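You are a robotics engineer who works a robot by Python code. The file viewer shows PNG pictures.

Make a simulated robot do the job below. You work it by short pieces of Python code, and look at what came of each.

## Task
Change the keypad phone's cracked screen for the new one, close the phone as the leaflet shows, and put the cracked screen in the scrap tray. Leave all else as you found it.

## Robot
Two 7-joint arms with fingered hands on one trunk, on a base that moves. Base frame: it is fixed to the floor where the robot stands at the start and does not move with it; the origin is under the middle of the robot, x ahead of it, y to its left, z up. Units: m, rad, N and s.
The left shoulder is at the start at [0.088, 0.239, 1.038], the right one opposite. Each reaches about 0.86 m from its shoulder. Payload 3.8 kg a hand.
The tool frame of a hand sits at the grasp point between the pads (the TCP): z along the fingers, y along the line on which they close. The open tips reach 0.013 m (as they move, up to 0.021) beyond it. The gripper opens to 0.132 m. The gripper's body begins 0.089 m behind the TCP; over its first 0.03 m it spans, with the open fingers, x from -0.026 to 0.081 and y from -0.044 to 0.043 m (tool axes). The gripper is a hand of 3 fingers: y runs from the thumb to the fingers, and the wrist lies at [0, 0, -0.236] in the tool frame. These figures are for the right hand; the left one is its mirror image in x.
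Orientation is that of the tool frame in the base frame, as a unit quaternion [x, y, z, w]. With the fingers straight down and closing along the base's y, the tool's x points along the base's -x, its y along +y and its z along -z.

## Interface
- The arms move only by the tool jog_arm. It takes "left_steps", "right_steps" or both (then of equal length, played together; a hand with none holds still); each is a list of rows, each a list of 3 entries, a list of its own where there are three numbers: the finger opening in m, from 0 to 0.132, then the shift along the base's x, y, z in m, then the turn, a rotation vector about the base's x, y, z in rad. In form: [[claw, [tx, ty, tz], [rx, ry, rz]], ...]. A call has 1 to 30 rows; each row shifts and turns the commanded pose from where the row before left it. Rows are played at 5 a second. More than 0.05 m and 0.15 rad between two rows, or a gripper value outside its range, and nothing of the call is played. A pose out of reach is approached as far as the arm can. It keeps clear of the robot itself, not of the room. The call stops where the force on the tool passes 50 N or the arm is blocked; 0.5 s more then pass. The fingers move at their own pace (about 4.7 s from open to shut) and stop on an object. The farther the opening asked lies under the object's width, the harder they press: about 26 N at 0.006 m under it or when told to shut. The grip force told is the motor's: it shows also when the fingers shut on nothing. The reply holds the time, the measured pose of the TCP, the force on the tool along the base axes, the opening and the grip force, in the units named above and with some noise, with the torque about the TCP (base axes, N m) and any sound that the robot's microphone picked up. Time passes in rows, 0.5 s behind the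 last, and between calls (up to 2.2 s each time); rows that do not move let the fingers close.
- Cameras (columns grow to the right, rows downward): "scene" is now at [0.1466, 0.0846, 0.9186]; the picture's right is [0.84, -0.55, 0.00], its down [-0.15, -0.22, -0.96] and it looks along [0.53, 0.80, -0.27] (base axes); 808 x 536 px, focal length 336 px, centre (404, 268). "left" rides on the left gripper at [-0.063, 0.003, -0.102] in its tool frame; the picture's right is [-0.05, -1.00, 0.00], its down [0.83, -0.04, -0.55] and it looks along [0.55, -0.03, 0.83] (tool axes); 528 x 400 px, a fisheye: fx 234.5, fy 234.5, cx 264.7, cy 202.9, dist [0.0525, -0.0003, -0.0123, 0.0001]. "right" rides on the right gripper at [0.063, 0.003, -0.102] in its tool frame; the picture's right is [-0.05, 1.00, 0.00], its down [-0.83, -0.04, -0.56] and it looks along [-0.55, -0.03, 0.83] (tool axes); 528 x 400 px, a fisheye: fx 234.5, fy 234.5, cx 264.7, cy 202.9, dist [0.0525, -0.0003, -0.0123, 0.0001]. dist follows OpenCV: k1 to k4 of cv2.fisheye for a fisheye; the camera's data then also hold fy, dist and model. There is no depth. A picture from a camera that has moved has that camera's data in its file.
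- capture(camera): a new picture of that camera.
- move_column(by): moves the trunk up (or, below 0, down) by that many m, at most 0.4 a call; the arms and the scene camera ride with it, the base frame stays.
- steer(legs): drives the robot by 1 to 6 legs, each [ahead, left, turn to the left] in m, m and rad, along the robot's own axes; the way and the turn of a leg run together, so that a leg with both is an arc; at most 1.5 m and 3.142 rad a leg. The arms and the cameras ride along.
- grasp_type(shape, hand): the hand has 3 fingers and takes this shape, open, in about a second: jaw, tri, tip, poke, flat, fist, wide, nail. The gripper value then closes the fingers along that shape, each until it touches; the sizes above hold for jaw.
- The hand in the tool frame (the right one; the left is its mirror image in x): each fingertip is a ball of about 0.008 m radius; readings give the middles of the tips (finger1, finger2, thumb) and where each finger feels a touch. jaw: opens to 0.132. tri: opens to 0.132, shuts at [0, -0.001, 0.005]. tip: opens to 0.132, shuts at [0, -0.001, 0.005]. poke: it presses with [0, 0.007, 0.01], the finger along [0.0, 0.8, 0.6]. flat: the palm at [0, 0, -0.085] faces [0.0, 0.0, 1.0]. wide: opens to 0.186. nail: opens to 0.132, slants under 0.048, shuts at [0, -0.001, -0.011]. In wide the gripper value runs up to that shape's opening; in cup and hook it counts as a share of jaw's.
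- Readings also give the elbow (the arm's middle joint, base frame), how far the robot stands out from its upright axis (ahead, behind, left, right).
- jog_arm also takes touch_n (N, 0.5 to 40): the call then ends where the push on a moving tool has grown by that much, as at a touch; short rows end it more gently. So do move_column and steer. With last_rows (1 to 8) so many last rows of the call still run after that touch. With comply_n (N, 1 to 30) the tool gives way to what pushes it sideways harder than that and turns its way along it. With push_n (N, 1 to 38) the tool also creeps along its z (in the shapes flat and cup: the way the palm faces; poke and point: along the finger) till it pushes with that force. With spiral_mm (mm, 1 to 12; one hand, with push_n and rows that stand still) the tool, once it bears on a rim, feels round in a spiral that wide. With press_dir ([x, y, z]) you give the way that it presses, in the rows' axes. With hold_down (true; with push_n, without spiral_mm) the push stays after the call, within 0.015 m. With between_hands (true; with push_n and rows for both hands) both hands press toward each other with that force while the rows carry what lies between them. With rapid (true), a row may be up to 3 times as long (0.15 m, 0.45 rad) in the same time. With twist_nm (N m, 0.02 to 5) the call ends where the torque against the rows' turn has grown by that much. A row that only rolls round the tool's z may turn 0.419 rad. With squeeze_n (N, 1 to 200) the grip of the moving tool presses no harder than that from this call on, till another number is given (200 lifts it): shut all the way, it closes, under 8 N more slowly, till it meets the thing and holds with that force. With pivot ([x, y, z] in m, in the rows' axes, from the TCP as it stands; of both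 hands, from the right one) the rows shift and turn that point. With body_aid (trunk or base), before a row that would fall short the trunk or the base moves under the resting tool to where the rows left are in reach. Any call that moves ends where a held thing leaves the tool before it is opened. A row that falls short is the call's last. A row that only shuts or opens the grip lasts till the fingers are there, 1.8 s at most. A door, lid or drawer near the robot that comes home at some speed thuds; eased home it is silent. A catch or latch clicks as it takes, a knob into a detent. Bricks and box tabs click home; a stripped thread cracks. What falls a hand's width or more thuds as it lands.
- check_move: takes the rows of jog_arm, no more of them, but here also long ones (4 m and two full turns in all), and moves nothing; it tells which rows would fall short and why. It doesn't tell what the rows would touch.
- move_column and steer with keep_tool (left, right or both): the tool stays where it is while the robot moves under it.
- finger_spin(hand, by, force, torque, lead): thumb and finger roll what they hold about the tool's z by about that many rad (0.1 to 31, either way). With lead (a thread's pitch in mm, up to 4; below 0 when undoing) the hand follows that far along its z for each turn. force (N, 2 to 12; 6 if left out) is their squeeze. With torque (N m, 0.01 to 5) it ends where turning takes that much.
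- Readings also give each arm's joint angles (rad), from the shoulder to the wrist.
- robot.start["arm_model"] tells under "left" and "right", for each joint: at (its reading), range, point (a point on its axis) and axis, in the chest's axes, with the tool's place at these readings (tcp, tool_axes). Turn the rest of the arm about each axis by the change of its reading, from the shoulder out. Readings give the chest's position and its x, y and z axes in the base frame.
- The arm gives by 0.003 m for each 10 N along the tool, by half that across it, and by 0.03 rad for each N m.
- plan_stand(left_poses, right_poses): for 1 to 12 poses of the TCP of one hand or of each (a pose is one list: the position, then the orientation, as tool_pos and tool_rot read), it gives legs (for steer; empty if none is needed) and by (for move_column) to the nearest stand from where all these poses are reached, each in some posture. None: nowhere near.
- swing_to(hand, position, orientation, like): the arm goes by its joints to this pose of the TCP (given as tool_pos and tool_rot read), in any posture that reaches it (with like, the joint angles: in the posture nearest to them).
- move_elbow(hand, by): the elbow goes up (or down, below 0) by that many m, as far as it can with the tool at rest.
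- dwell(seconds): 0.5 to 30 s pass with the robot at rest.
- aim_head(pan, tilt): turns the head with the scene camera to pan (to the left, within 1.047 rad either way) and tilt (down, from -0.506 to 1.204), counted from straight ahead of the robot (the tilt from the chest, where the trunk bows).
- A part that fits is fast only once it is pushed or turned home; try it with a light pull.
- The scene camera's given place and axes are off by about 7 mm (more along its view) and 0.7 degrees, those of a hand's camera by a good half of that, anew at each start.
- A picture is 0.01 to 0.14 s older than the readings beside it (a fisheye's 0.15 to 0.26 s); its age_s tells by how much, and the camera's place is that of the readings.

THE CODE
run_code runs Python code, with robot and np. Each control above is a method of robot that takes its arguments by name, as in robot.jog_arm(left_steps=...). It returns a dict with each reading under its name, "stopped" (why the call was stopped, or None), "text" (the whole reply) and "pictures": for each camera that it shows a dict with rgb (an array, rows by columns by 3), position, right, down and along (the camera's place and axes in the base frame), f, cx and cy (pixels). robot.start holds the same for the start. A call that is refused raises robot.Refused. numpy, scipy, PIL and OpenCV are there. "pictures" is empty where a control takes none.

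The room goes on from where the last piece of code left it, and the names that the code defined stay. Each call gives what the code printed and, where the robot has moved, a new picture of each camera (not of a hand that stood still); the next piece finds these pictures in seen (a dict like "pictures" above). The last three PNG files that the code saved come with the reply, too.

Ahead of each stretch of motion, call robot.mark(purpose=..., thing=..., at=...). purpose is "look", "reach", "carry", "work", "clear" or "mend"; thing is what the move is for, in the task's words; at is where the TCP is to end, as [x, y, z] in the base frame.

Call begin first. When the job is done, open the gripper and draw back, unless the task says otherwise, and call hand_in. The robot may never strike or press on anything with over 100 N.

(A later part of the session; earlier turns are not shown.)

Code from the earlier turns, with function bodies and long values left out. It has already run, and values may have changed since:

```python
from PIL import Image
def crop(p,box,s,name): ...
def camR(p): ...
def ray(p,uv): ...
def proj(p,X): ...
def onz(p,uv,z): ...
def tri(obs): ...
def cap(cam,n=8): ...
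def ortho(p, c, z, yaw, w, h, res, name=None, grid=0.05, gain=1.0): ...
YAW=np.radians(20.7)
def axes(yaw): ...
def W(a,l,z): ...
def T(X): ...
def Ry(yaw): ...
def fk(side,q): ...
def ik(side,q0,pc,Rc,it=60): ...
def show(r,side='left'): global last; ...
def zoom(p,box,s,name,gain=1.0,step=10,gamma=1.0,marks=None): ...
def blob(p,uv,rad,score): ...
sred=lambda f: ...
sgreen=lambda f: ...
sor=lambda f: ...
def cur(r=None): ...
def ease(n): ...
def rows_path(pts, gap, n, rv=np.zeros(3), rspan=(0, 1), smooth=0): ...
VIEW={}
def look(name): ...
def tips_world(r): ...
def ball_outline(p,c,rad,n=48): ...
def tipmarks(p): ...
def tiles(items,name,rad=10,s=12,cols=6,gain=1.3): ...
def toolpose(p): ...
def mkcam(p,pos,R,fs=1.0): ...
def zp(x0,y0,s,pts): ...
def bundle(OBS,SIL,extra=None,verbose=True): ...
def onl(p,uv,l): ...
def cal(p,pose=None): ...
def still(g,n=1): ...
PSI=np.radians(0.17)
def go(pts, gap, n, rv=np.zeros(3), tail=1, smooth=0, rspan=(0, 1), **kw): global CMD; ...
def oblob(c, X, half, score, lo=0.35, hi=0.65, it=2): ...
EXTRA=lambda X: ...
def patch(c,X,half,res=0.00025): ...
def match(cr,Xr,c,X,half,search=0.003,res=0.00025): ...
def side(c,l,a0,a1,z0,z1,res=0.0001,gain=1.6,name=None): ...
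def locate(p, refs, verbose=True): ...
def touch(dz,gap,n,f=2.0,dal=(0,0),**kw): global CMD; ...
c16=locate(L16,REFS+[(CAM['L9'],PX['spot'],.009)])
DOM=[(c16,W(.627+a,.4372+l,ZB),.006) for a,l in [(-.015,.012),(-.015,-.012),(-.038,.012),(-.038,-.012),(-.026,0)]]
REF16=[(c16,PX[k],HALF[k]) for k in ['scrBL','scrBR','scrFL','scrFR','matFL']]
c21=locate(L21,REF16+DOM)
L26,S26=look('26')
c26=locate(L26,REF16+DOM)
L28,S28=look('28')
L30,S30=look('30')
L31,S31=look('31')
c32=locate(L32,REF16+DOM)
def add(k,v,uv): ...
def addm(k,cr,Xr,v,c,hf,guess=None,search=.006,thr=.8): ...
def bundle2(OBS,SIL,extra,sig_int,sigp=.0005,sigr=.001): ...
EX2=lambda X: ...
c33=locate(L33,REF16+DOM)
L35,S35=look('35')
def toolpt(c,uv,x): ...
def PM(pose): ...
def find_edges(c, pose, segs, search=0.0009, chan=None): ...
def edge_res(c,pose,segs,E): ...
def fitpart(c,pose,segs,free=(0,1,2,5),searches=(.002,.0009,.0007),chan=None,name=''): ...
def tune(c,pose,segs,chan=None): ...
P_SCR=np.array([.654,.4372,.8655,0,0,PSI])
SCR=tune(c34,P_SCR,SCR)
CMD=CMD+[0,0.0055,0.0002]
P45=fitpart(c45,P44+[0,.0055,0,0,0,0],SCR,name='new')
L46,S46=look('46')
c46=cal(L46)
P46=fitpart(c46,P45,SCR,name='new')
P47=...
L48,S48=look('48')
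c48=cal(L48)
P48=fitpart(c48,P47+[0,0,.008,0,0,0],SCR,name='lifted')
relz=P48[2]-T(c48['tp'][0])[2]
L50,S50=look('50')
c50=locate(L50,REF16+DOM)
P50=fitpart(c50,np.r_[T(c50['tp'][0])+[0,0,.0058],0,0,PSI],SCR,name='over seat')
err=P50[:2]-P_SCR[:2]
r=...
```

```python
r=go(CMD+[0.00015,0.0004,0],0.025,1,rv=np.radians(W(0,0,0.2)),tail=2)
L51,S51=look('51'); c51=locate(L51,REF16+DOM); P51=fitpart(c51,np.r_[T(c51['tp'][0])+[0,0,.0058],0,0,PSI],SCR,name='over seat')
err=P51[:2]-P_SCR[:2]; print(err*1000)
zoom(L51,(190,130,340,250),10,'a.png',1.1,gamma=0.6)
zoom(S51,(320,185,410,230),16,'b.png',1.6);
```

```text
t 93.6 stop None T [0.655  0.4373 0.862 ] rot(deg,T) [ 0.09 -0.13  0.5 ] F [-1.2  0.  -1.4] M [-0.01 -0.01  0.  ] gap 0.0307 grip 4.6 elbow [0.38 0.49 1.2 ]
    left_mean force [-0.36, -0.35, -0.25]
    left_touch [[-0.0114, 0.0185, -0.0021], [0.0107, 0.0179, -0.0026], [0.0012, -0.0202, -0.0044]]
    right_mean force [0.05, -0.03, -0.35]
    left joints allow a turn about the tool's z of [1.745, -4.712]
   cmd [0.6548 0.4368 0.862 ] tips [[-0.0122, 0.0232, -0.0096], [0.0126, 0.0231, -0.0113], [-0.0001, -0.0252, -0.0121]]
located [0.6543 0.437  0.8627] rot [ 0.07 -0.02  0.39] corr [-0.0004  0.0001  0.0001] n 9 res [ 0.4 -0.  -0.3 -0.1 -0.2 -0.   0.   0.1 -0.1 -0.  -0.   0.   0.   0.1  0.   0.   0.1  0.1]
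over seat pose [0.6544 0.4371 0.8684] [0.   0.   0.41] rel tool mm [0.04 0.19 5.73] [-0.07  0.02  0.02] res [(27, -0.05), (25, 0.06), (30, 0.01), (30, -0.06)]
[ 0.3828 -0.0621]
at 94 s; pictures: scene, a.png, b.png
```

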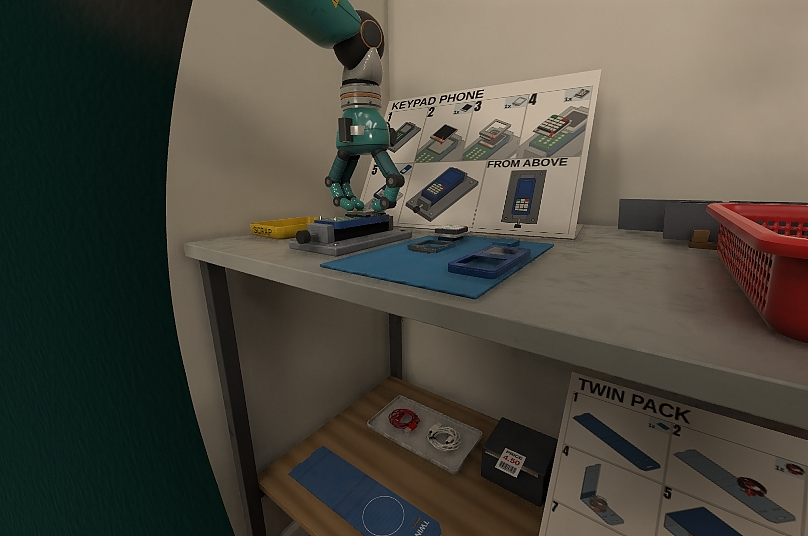

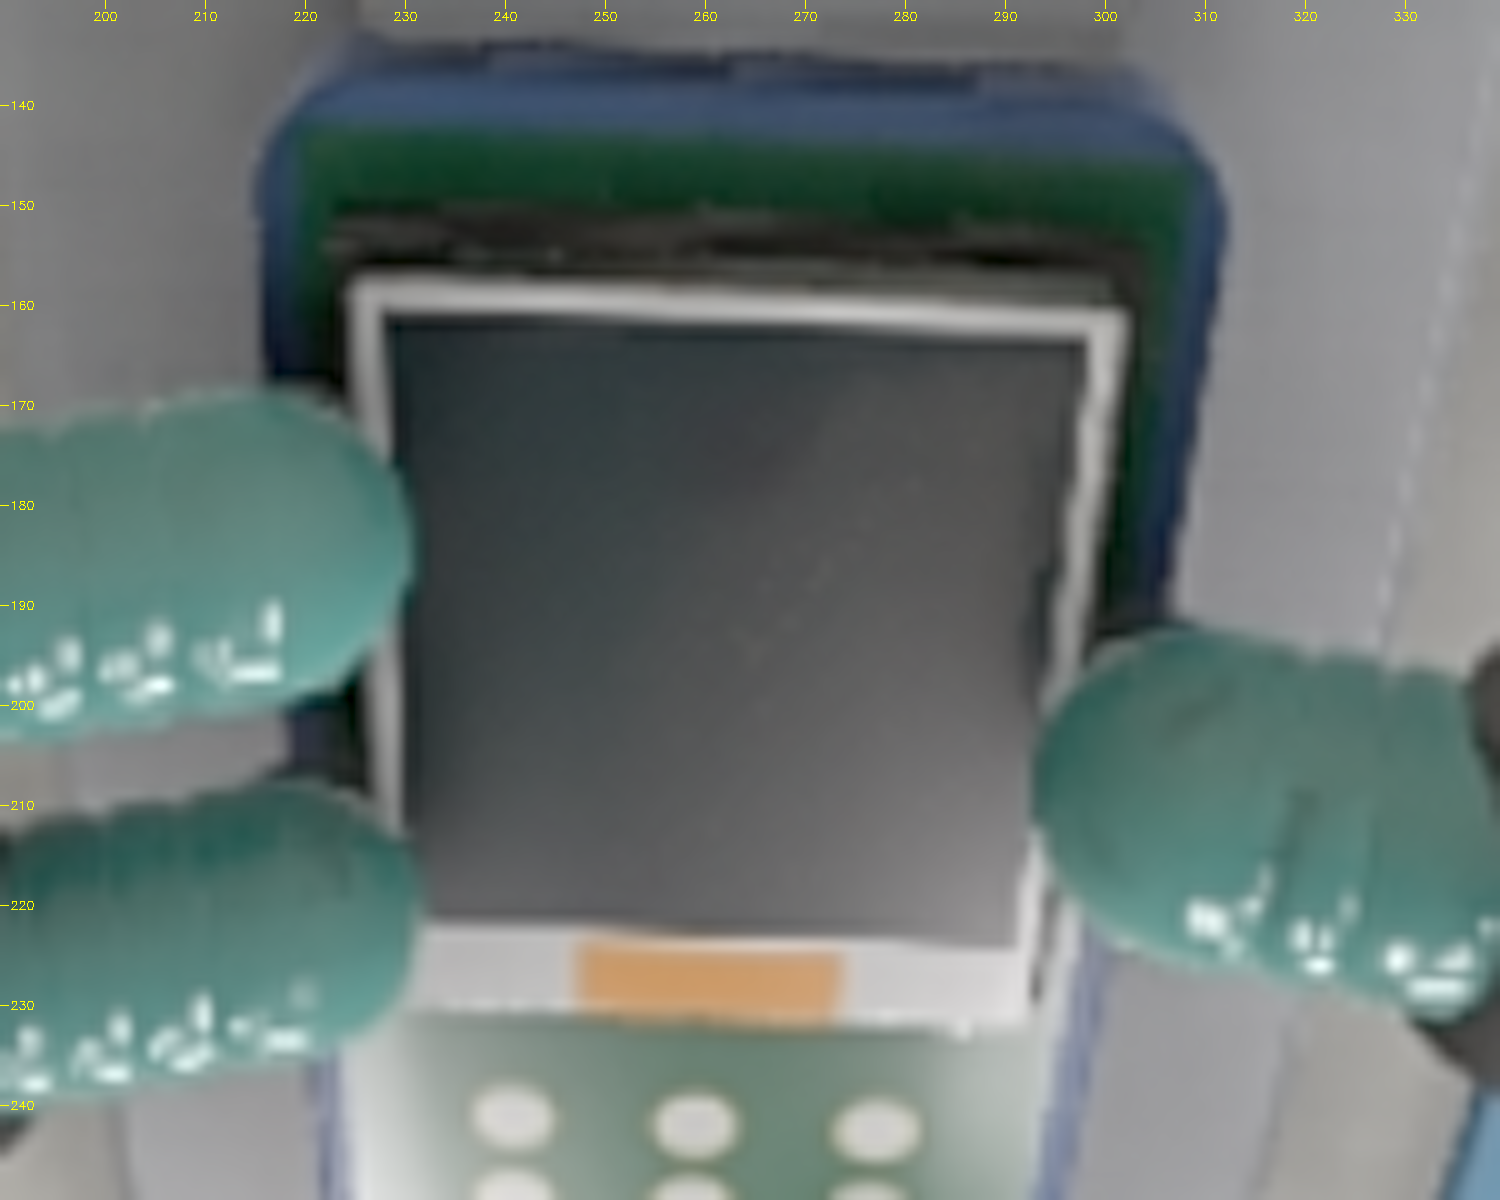

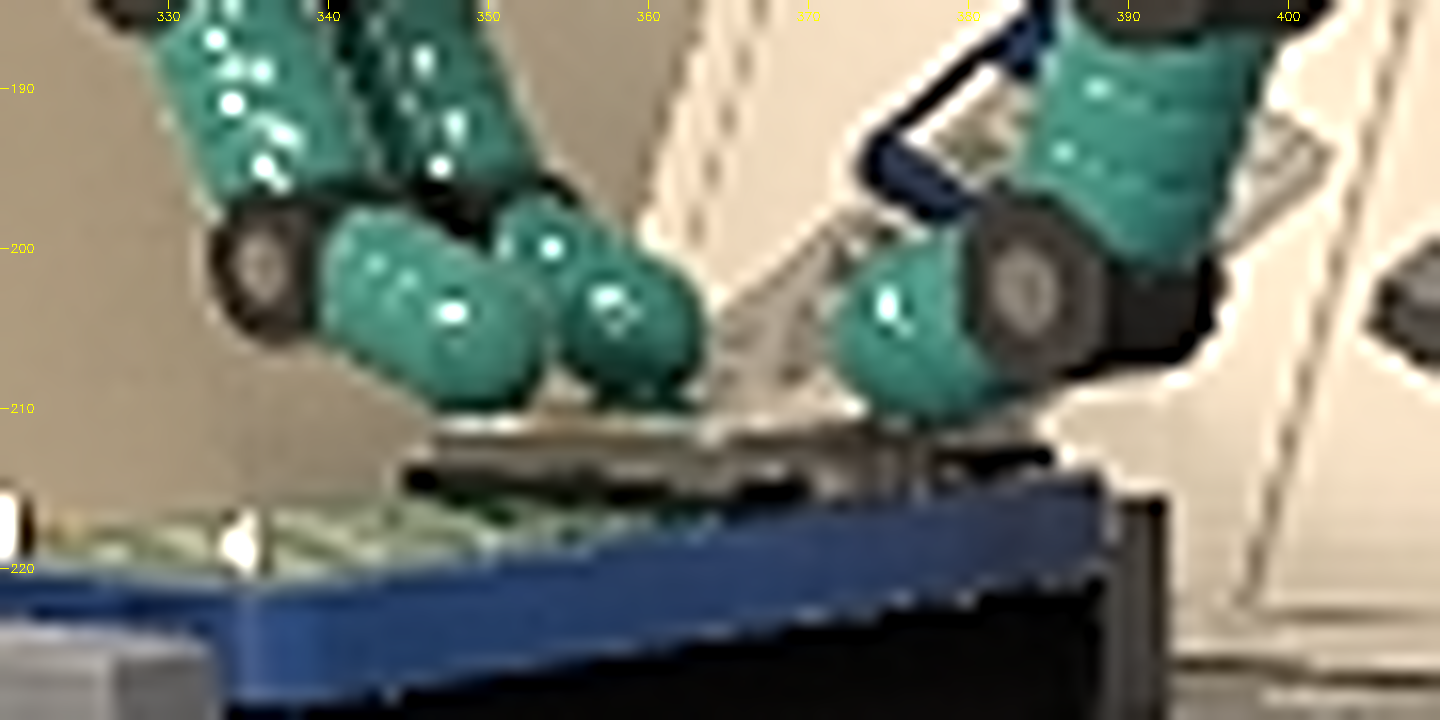

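```python
r=touch(-0.0045,0.025,6,f=2.0,dal=(-0.0001,0))
L52,S52=look('52'); c52=locate(L52,REF16+DOM); P52=fitpart(c52,np.r_[T(c52['tp'][0])+[0,0,.0058],0,0,PSI],SCR,name='in seat'); fitpart(c52,P52,SCR,free=range(6),name='6dof')
zoom(L52,(190,130,340,250),10,'a.png',1.1,gamma=0.6)
Image.fromarray(np.vstack([zoom(s_,(320,195,410,225),16,None,1.6) for s_ in (S52,S35)])).save('b.png')
```

```text
t 95.4 stop stopped in row 6 (left hand): the force on the tool changed by as much as was asked; the commanded pose now lies on the row's line, as far along as the tool got T [0.6545 0.437  0.861 ] rot(deg,T) [ 0.09 -0.13  0.5 ] F [0.3 0.1 0.1] M [ 0.06 -0.01 -0.03] gap 0.0309 grip 5.2 elbow [0.38 0.49 1.2 ]
    left_touch [[-0.0121, 0.0194, -0.0028], [0.0112, 0.0177, -0.0031], [0.0005, -0.0203, -0.004]]
    left joints allow a turn about the tool's z of [1.745, -4.712]
    stopped in row 6 (left hand) the force on the tool changed by as much as was asked; the commanded pose now lies on the row's line, as far along as the tool got
   cmd [0.6547 0.4368 0.8575] tips [[-0.0124, 0.0232, -0.0114], [0.0126, 0.0231, -0.0113], [-0.0001, -0.0252, -0.0121]]
   CMD now [0.6547 0.4368 0.8607]
located [0.6543 0.437  0.8602] rot [ 0.11 -0.06  0.41] corr [-0.      0.0001 -0.0004] n 7 res [-0.1  0.  -0.1 -0.2  0.   0.1 -0.1  0.   0.1 -0.   0.   0.   0.1  0. ]
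in seat pose [0.6542 0.4371 0.8659] [0.   0.   0.46] rel tool mm [-0.04  0.14  5.65] [-0.11  0.06  0.05] res [(26, -0.01), (25, 0.0), (30, -0.0), (30, -0.01)]
6dof pose [0.6542 0.4371 0.8659] [0.16 0.01 0.4 ] rel tool mm [-0.04  0.14  5.66] [ 0.05  0.07 -0.  ] res [(26, -0.0), (25, -0.01), (30, -0.0), (30, -0.01)]
at 95 s; pictures: scene, a.png, b.png
```

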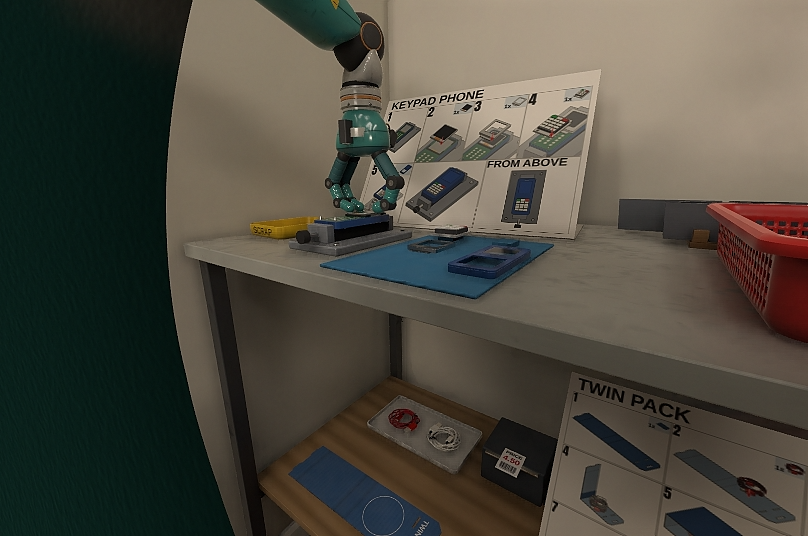

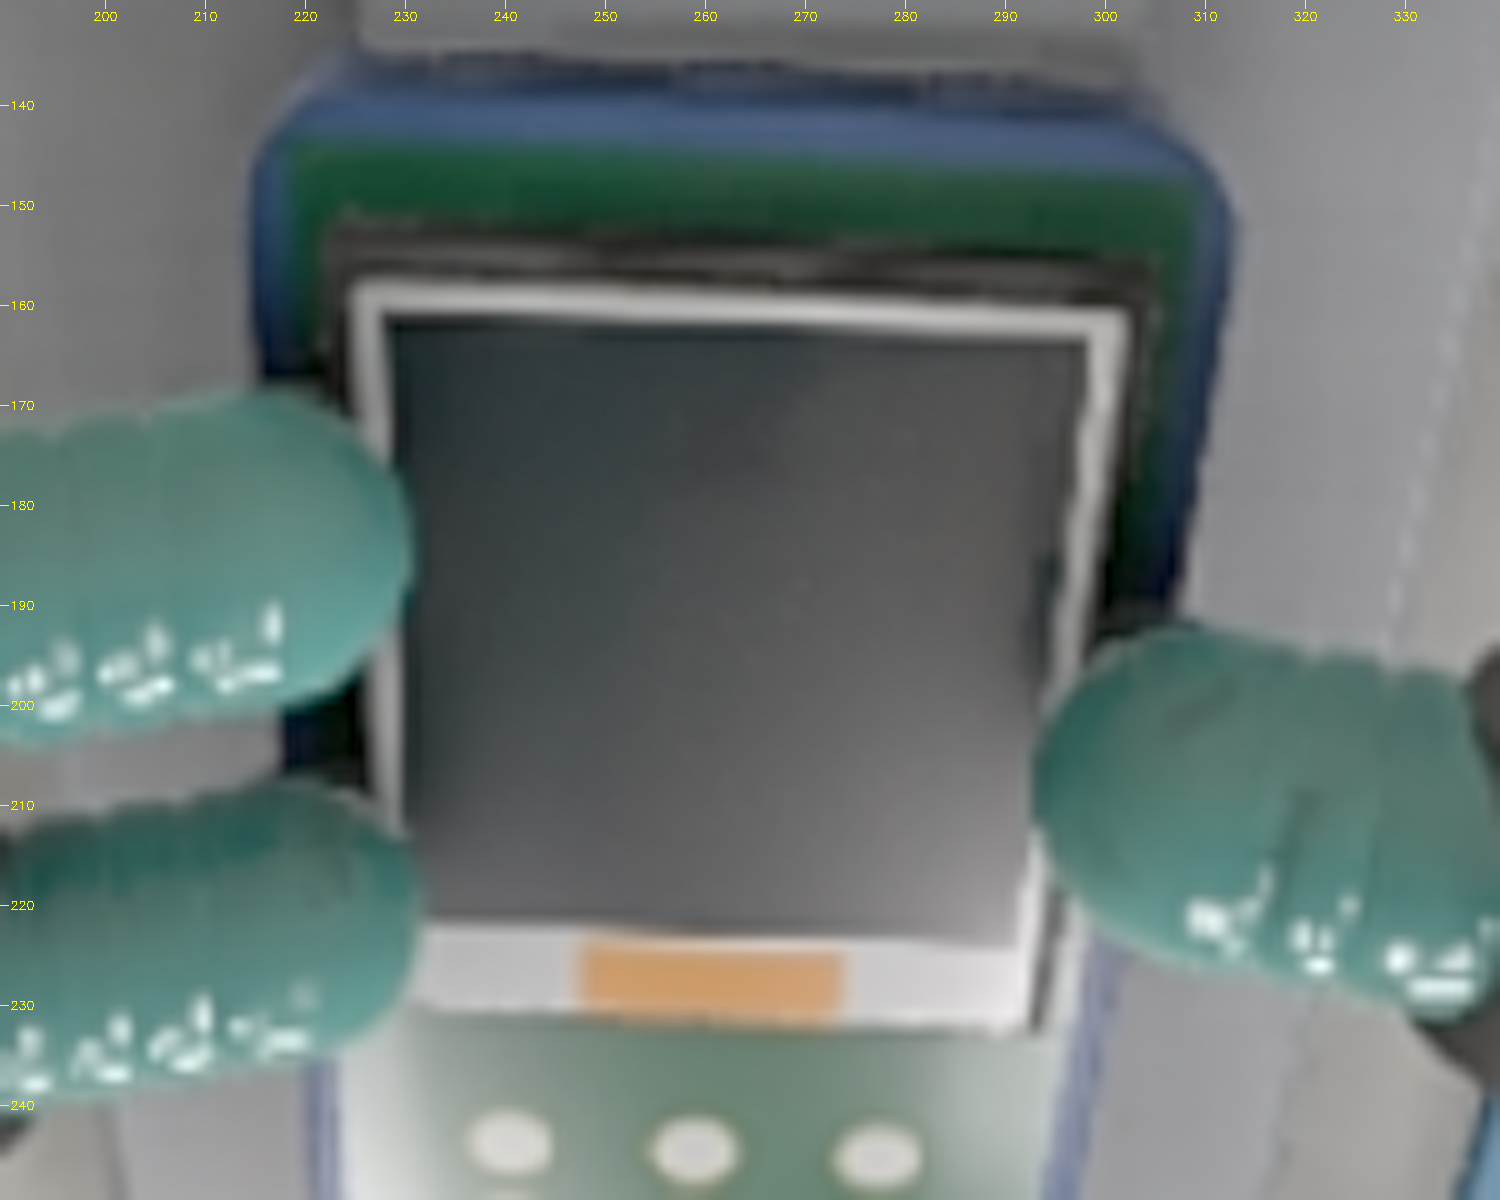

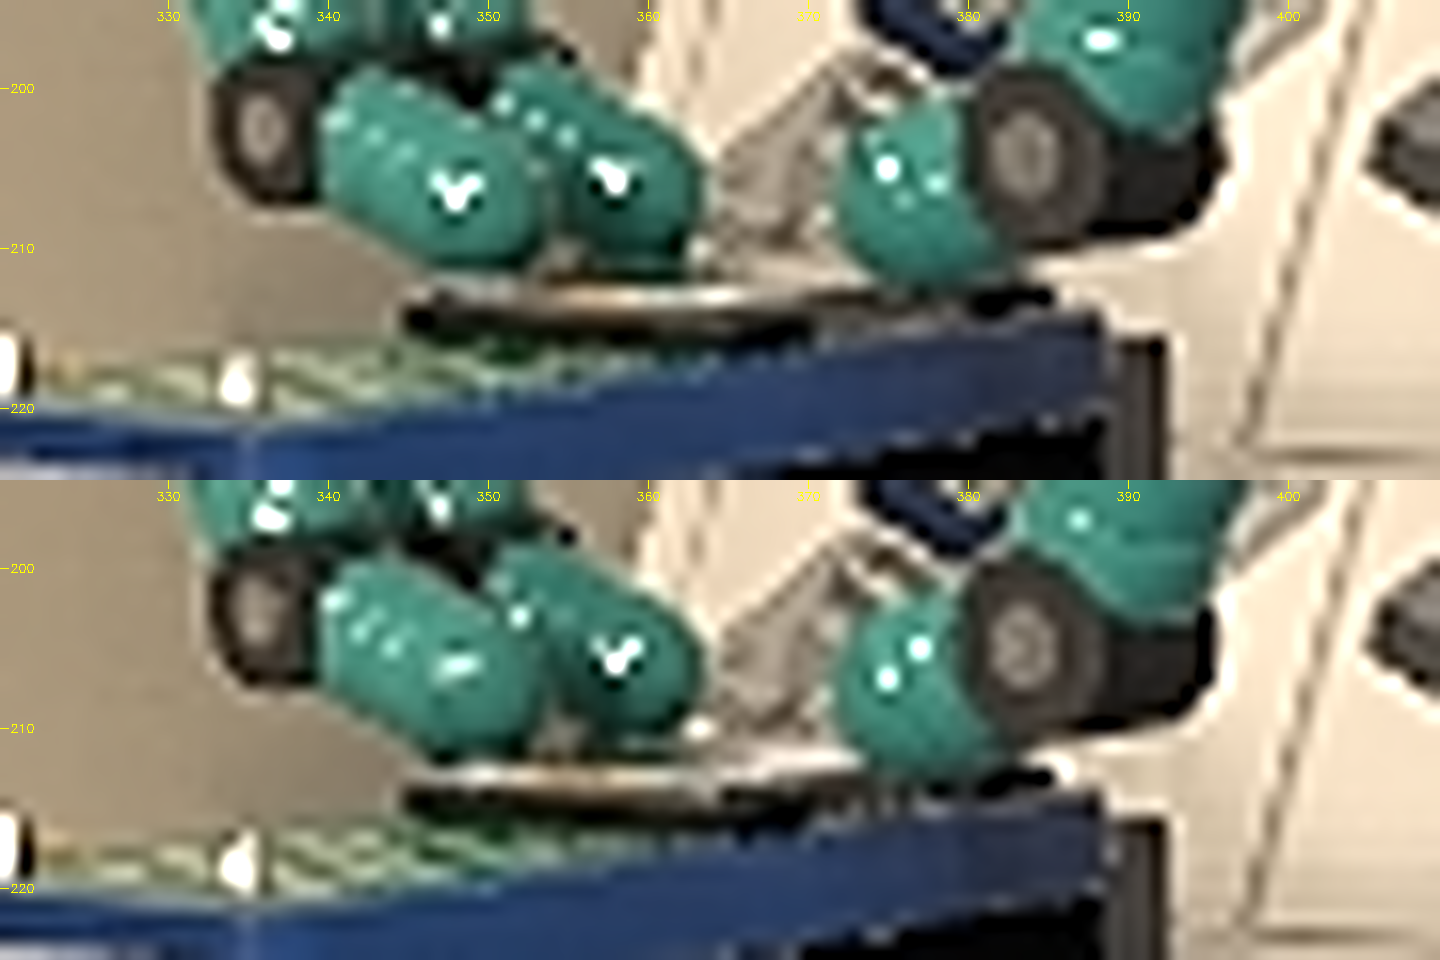

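```python
zoom(L52,(170,100,370,300),5,'a.png'); zoom(S52,(285,170,420,262),7,'b.png'); zoom(S52,(330,190,560,290),5,'c.png')
```

```text
at 95 s; pictures: a.png, b.png, c.png
```

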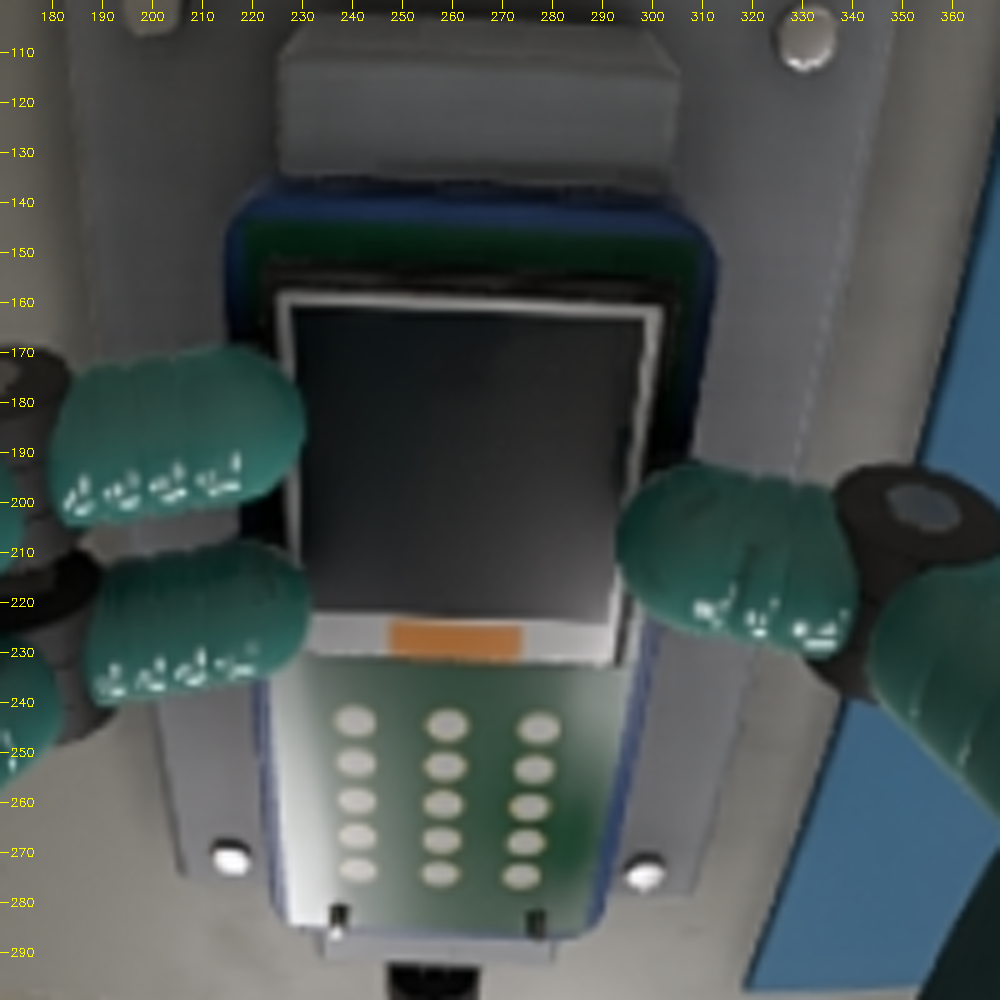

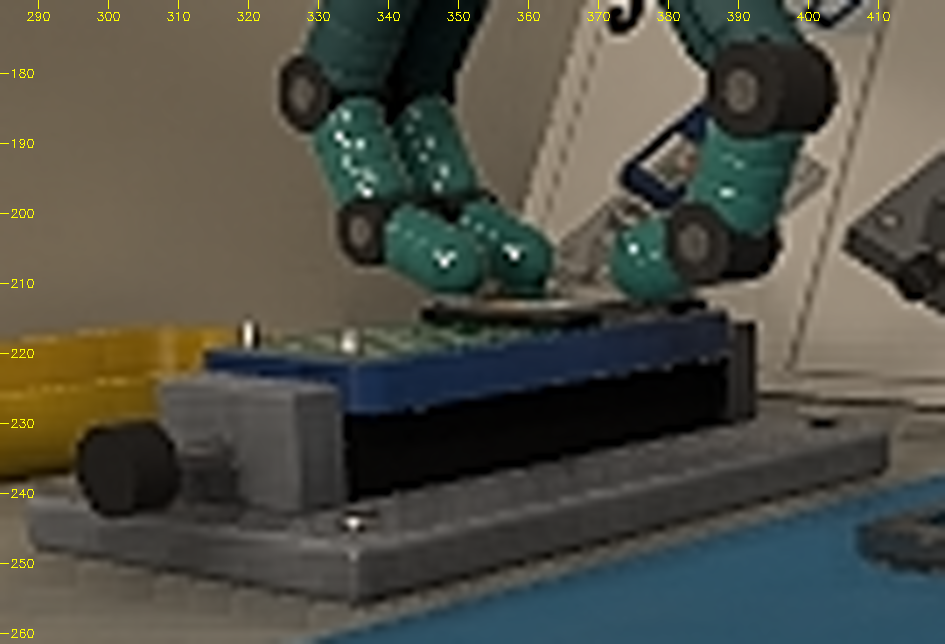

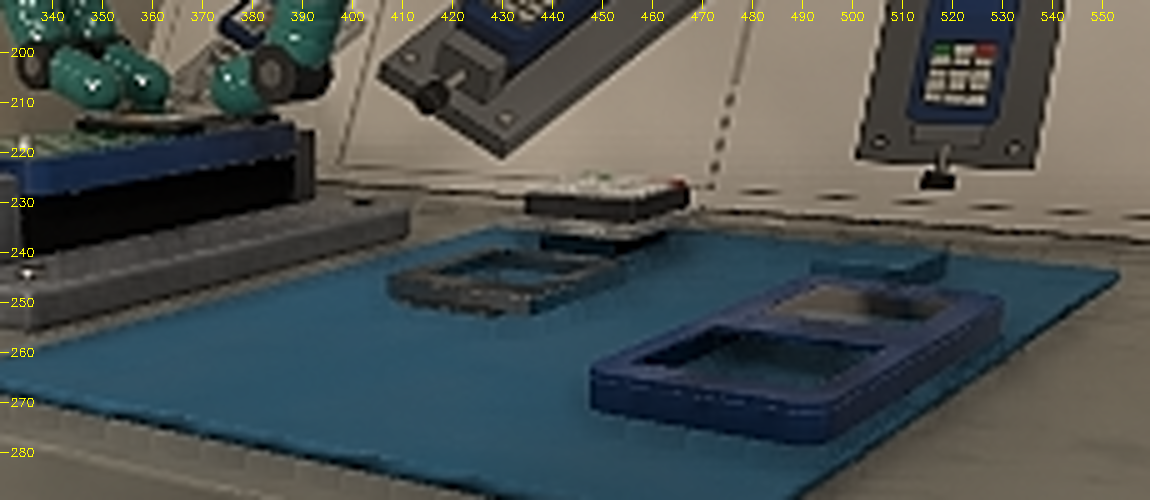

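```python
robot.mark(purpose='clear',thing='new screen',at=[float(x) for x in W(0.6547,0.4368,0.872)])
r=robot.jog_arm(left_steps=still(0.040,3)); show(r)
r=go([[0.6547,0.4368,0.872]],[0.040,0.040,0.043,0.046],4,tail=2)
L53,S53=look('53'); c53=locate(L53,REF16+DOM); P53=fitpart(c53,P_SCR,SCR,name='scr'); fitpart(c53,P_SCR,SCR,free=range(6),name='scr6')
zoom(L53,(170,100,370,300),5,'a.png'); zoom(S53,(285,170,420,262),7,'b.png')
```

```text
t 96.8 stop None T [0.6546 0.437  0.8607] rot(deg,T) [ 0.09 -0.13  0.5 ] F [ 0.7 -0.3 -0.1] M [ 0.02 -0.02 -0.03] gap 0.0396 grip 0.1 elbow [0.38 0.49 1.2 ]
    left_mean force [0.01, -0.08, 0.12]
    right_mean force [-0.06, -0.06, -0.15]
    left joints allow a turn about the tool's z of [1.745, -4.712]
t 98.1 stop None T [0.6551 0.4367 0.8724] rot(deg,T) [ 0.09 -0.13  0.5 ] F [-0.2  0.1 -0.4] M [ 0.02 -0.03 -0.01] gap 0.0434 grip 0.1 elbow [0.38 0.49 1.21]
    left_mean force [-0.12, 0.3, -0.07]
    right_mean force [-0.07, -0.13, -0.17]
    left joints allow a turn about the tool's z of [1.745, -4.712]
   cmd [0.6547 0.4368 0.872 ] tips [[-0.0119, 0.0313, -0.0104], [0.011, 0.0307, -0.0111], [-0.0002, -0.0322, -0.0125]]
located [0.6541 0.4368 0.8714] rot [ 0.04 -0.06  0.39] corr [-0.0007 -0.0001 -0.0005] n 10 res [ 0.1  0.1 -0.1 -0.  -0.1 -0.1  0.   0.1  0.1 -0.   0.  -0.   0.  -0.  -0.1  0.  -0.   0.   0.  -0. ]
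scr pose [0.6543 0.4371 0.866 ] [0.   0.   0.55] rel tool mm [ 0.28  0.3  -5.4 ] [-0.04  0.06  0.17] res [(33, 0.02), (33, -0.01), (30, -0.01), (30, 0.29)]
scr6 pose [0.6544 0.4372 0.8661] [-0.92 -0.25  0.74] rel tool mm [ 0.35  0.34 -5.3 ] [-0.96 -0.2   0.36] res [(33, 0.01), (33, 0.01), (30, -0.01), (30, 0.21)]
at 98 s; pictures: scene, left, a.png, b.png
```

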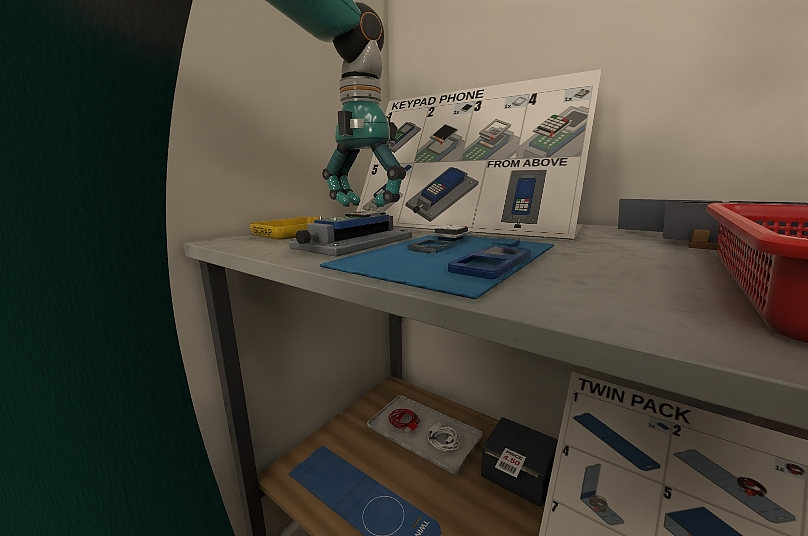

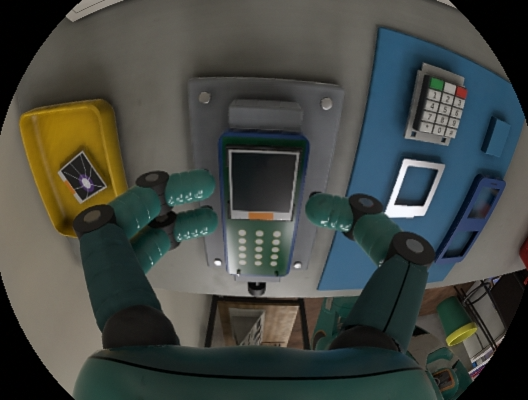

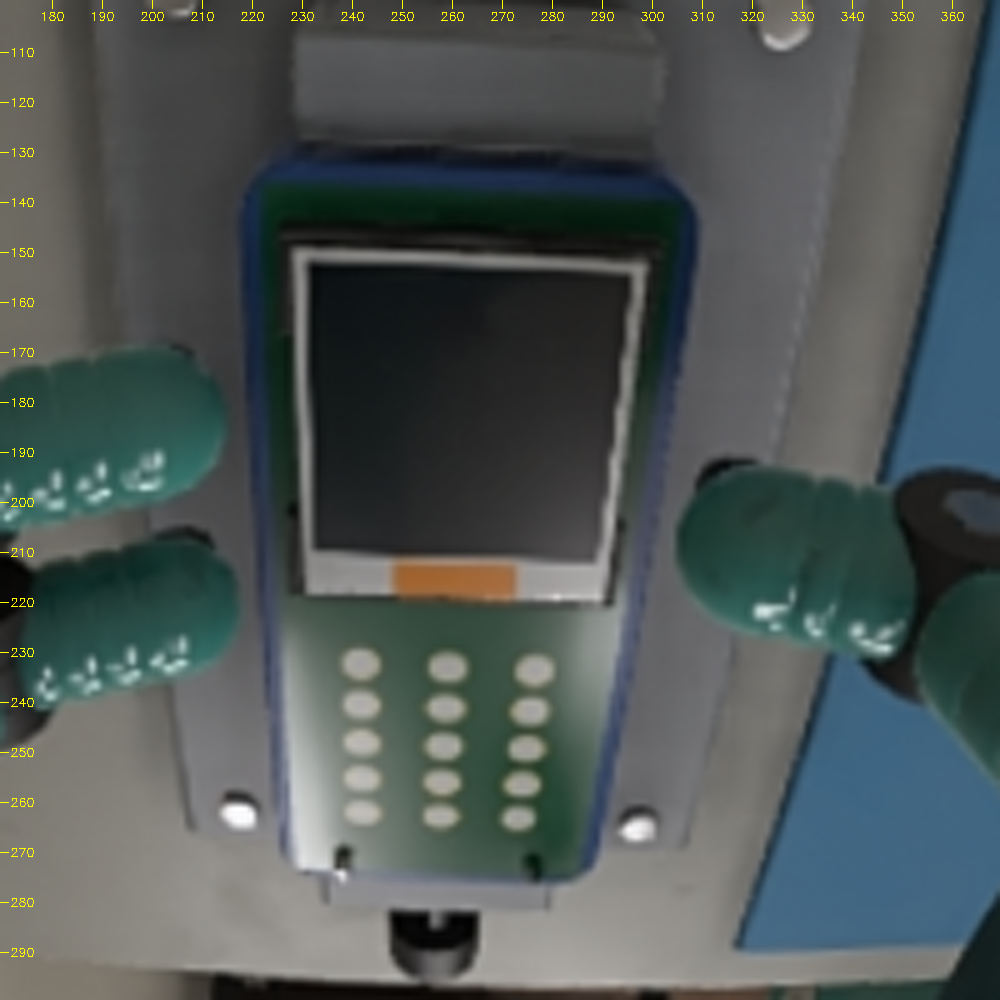

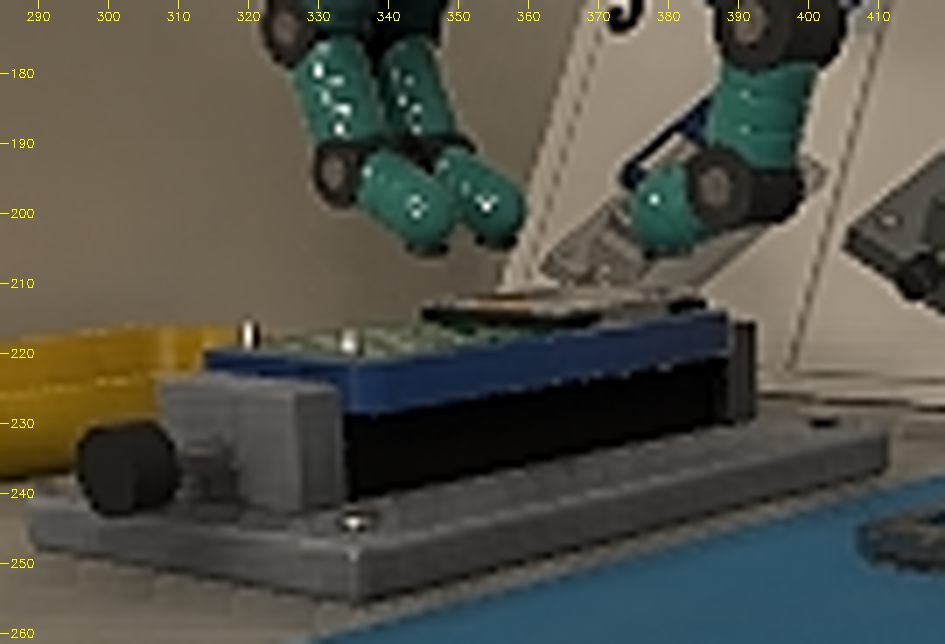

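```python
for k in ('32','33','34','35','36','37'):
    print(k,T(toolpose(VIEW[k][0])[0]))
fitpart(c33,P_SCR,SCR,free=range(6),name='old33')
fitpart(c32,P_SCR,SCR,free=range(6),name='old32')
ims=[zoom(VIEW[k][1],(335,200,395,228),16,None,gain=1.5,gamma=.8) for k in ('31','53')]
Image.fromarray(np.vstack(ims)).save('a.png')
ims=[ortho(c,W(0.654,0.4372,0),0.8655,YAW,0.06,0.07,0.0001,None,0.01,1.4) for c in (c32,c53)]
Image.fromarray(np.hstack(ims)).save('b.png')
```

```text
32 [0.6541 0.4369 0.8781]
33 [0.6544 0.4358 0.8645]
34 [0.6539 0.4369 0.8603]
35 [0.6539 0.4368 0.86  ]
36 [0.6537 0.4369 0.8677]
37 [0.6387 0.5976 0.842 ]
old33 pose [0.6541 0.4372 0.8656] [ 0.39 -0.11  0.11] rel tool mm [-0.    1.25  0.89] [ 0.28  0.06 -0.17] res [(33, -0.02), (33, 0.0), (30, 0.01), (30, 0.01)]
old32 pose [0.6543 0.4373 0.8658] [-0.07 -1.07  0.42] rel tool mm [  0.17  -0.49 -12.98] [-0.2  -0.92  0.1 ] res [(33, -0.0), (33, -0.01), (30, -0.01), (30, -0.03)]
at 98 s; pictures: a.png, b.png
```

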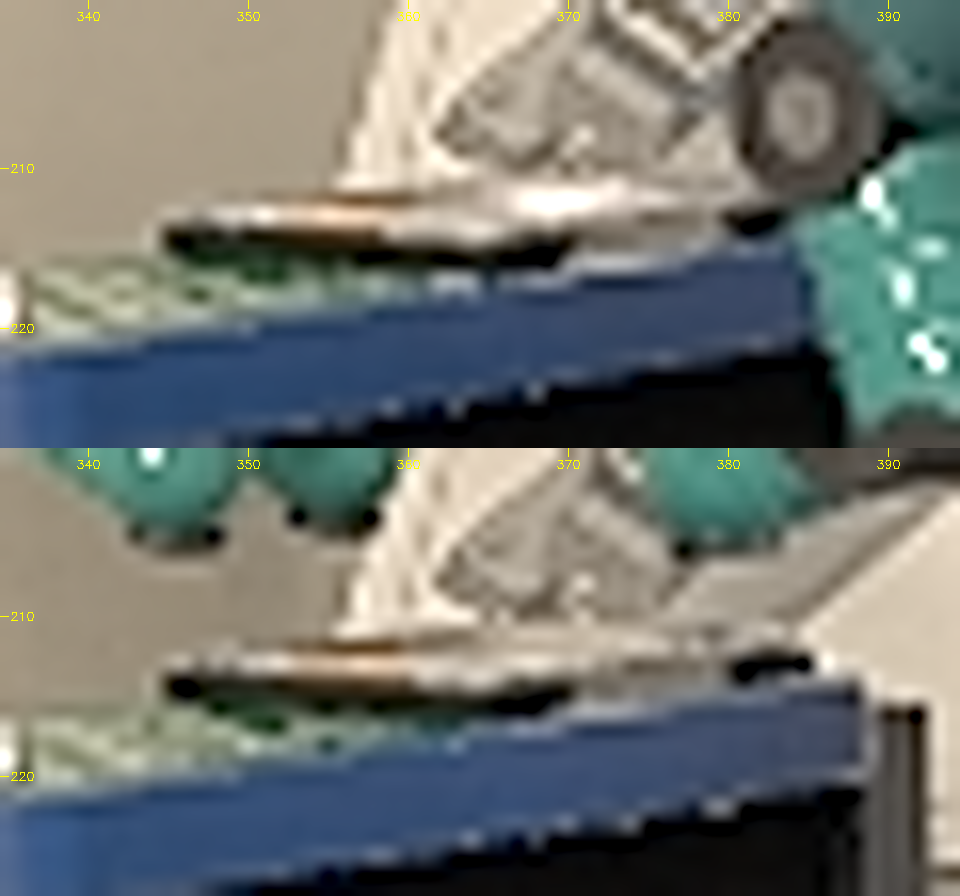

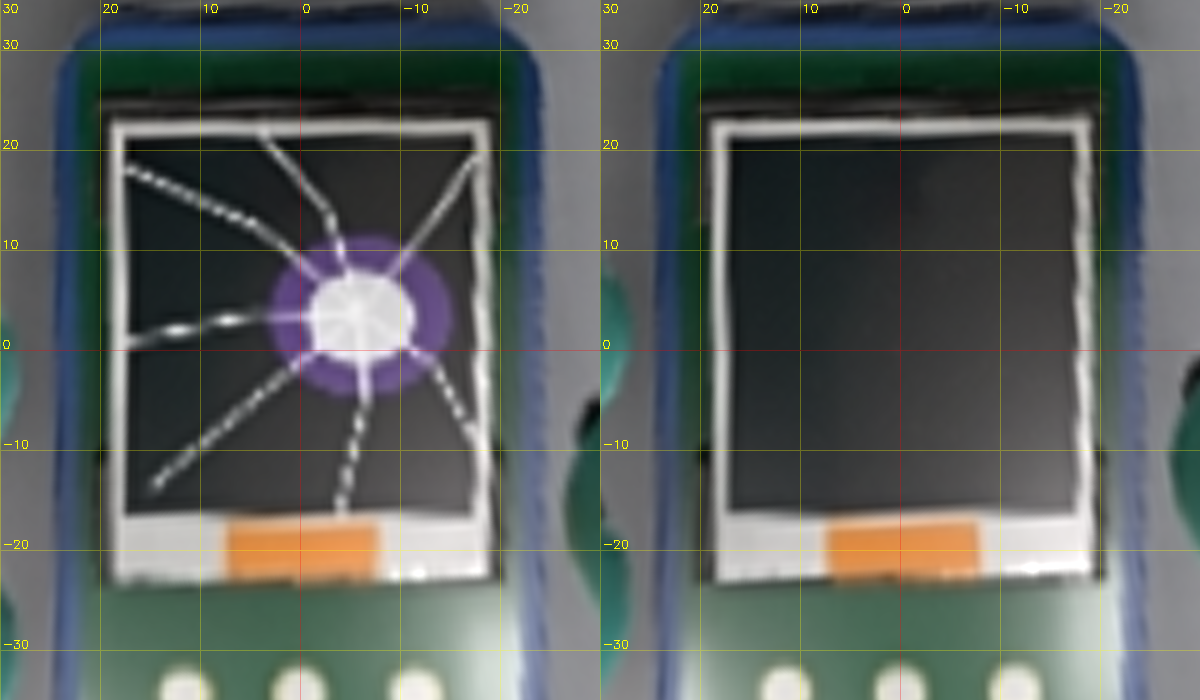

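```python
for k in ('16','17','20','21','24','25','26','27','28','29','30','31'):
    print(k,T(toolpose(VIEW[k][0])[0]),VIEW[k][0]['r']['left_finger_gap'],VIEW[k][0]['r']['left_gripper_force'])
ims=[ortho(c,W(0.654,0.4372,0),0.867,YAW,0.06,0.08,0.00015,None,0.01,1.2) for c in (c16,c21,c26)]
Image.fromarray(np.hstack(ims)).save('a.png')
ims=[ortho(c,W(0.641,0.305,0),0.8295,YAW,0.06,0.08,0.00015,None,0.01,1.0) for c in (cal(L30),cal(L31),c53)]
Image.fromarray(np.hstack(ims)).save('b.png')
Image.fromarray(np.hstack([zoom(L,(190,120,340,270),4,None) for L in (L26,L28)])).save('c.png')
```

```text
16 [0.6524 0.4367 0.8838] 0.0534 0.0
17 [0.6547 0.4378 0.8724] 0.0534 0.0
20 [0.653  0.4373 0.885 ] 0.0522 0.1
21 [0.653  0.4371 0.8594] 0.0488 0.1
24 [0.6537 0.4367 0.8605] 0.0407 1.6
25 [0.6549 0.4357 0.8602] 0.0406 1.4
26 [0.6549 0.4356 0.8605] 0.0404 5.3
27 [0.654  0.4363 0.8646] 0.0381 7.9
28 [0.6538 0.437  0.8721] 0.0385 8.0
29 [0.6402 0.3048 0.8301] 0.0385 8.0
30 [0.6404 0.3058 0.8252] 0.0385 7.9
31 [0.6405 0.3059 0.8251] 0.0495 0.0
at 98 s; pictures: a.png, b.png, c.png
```

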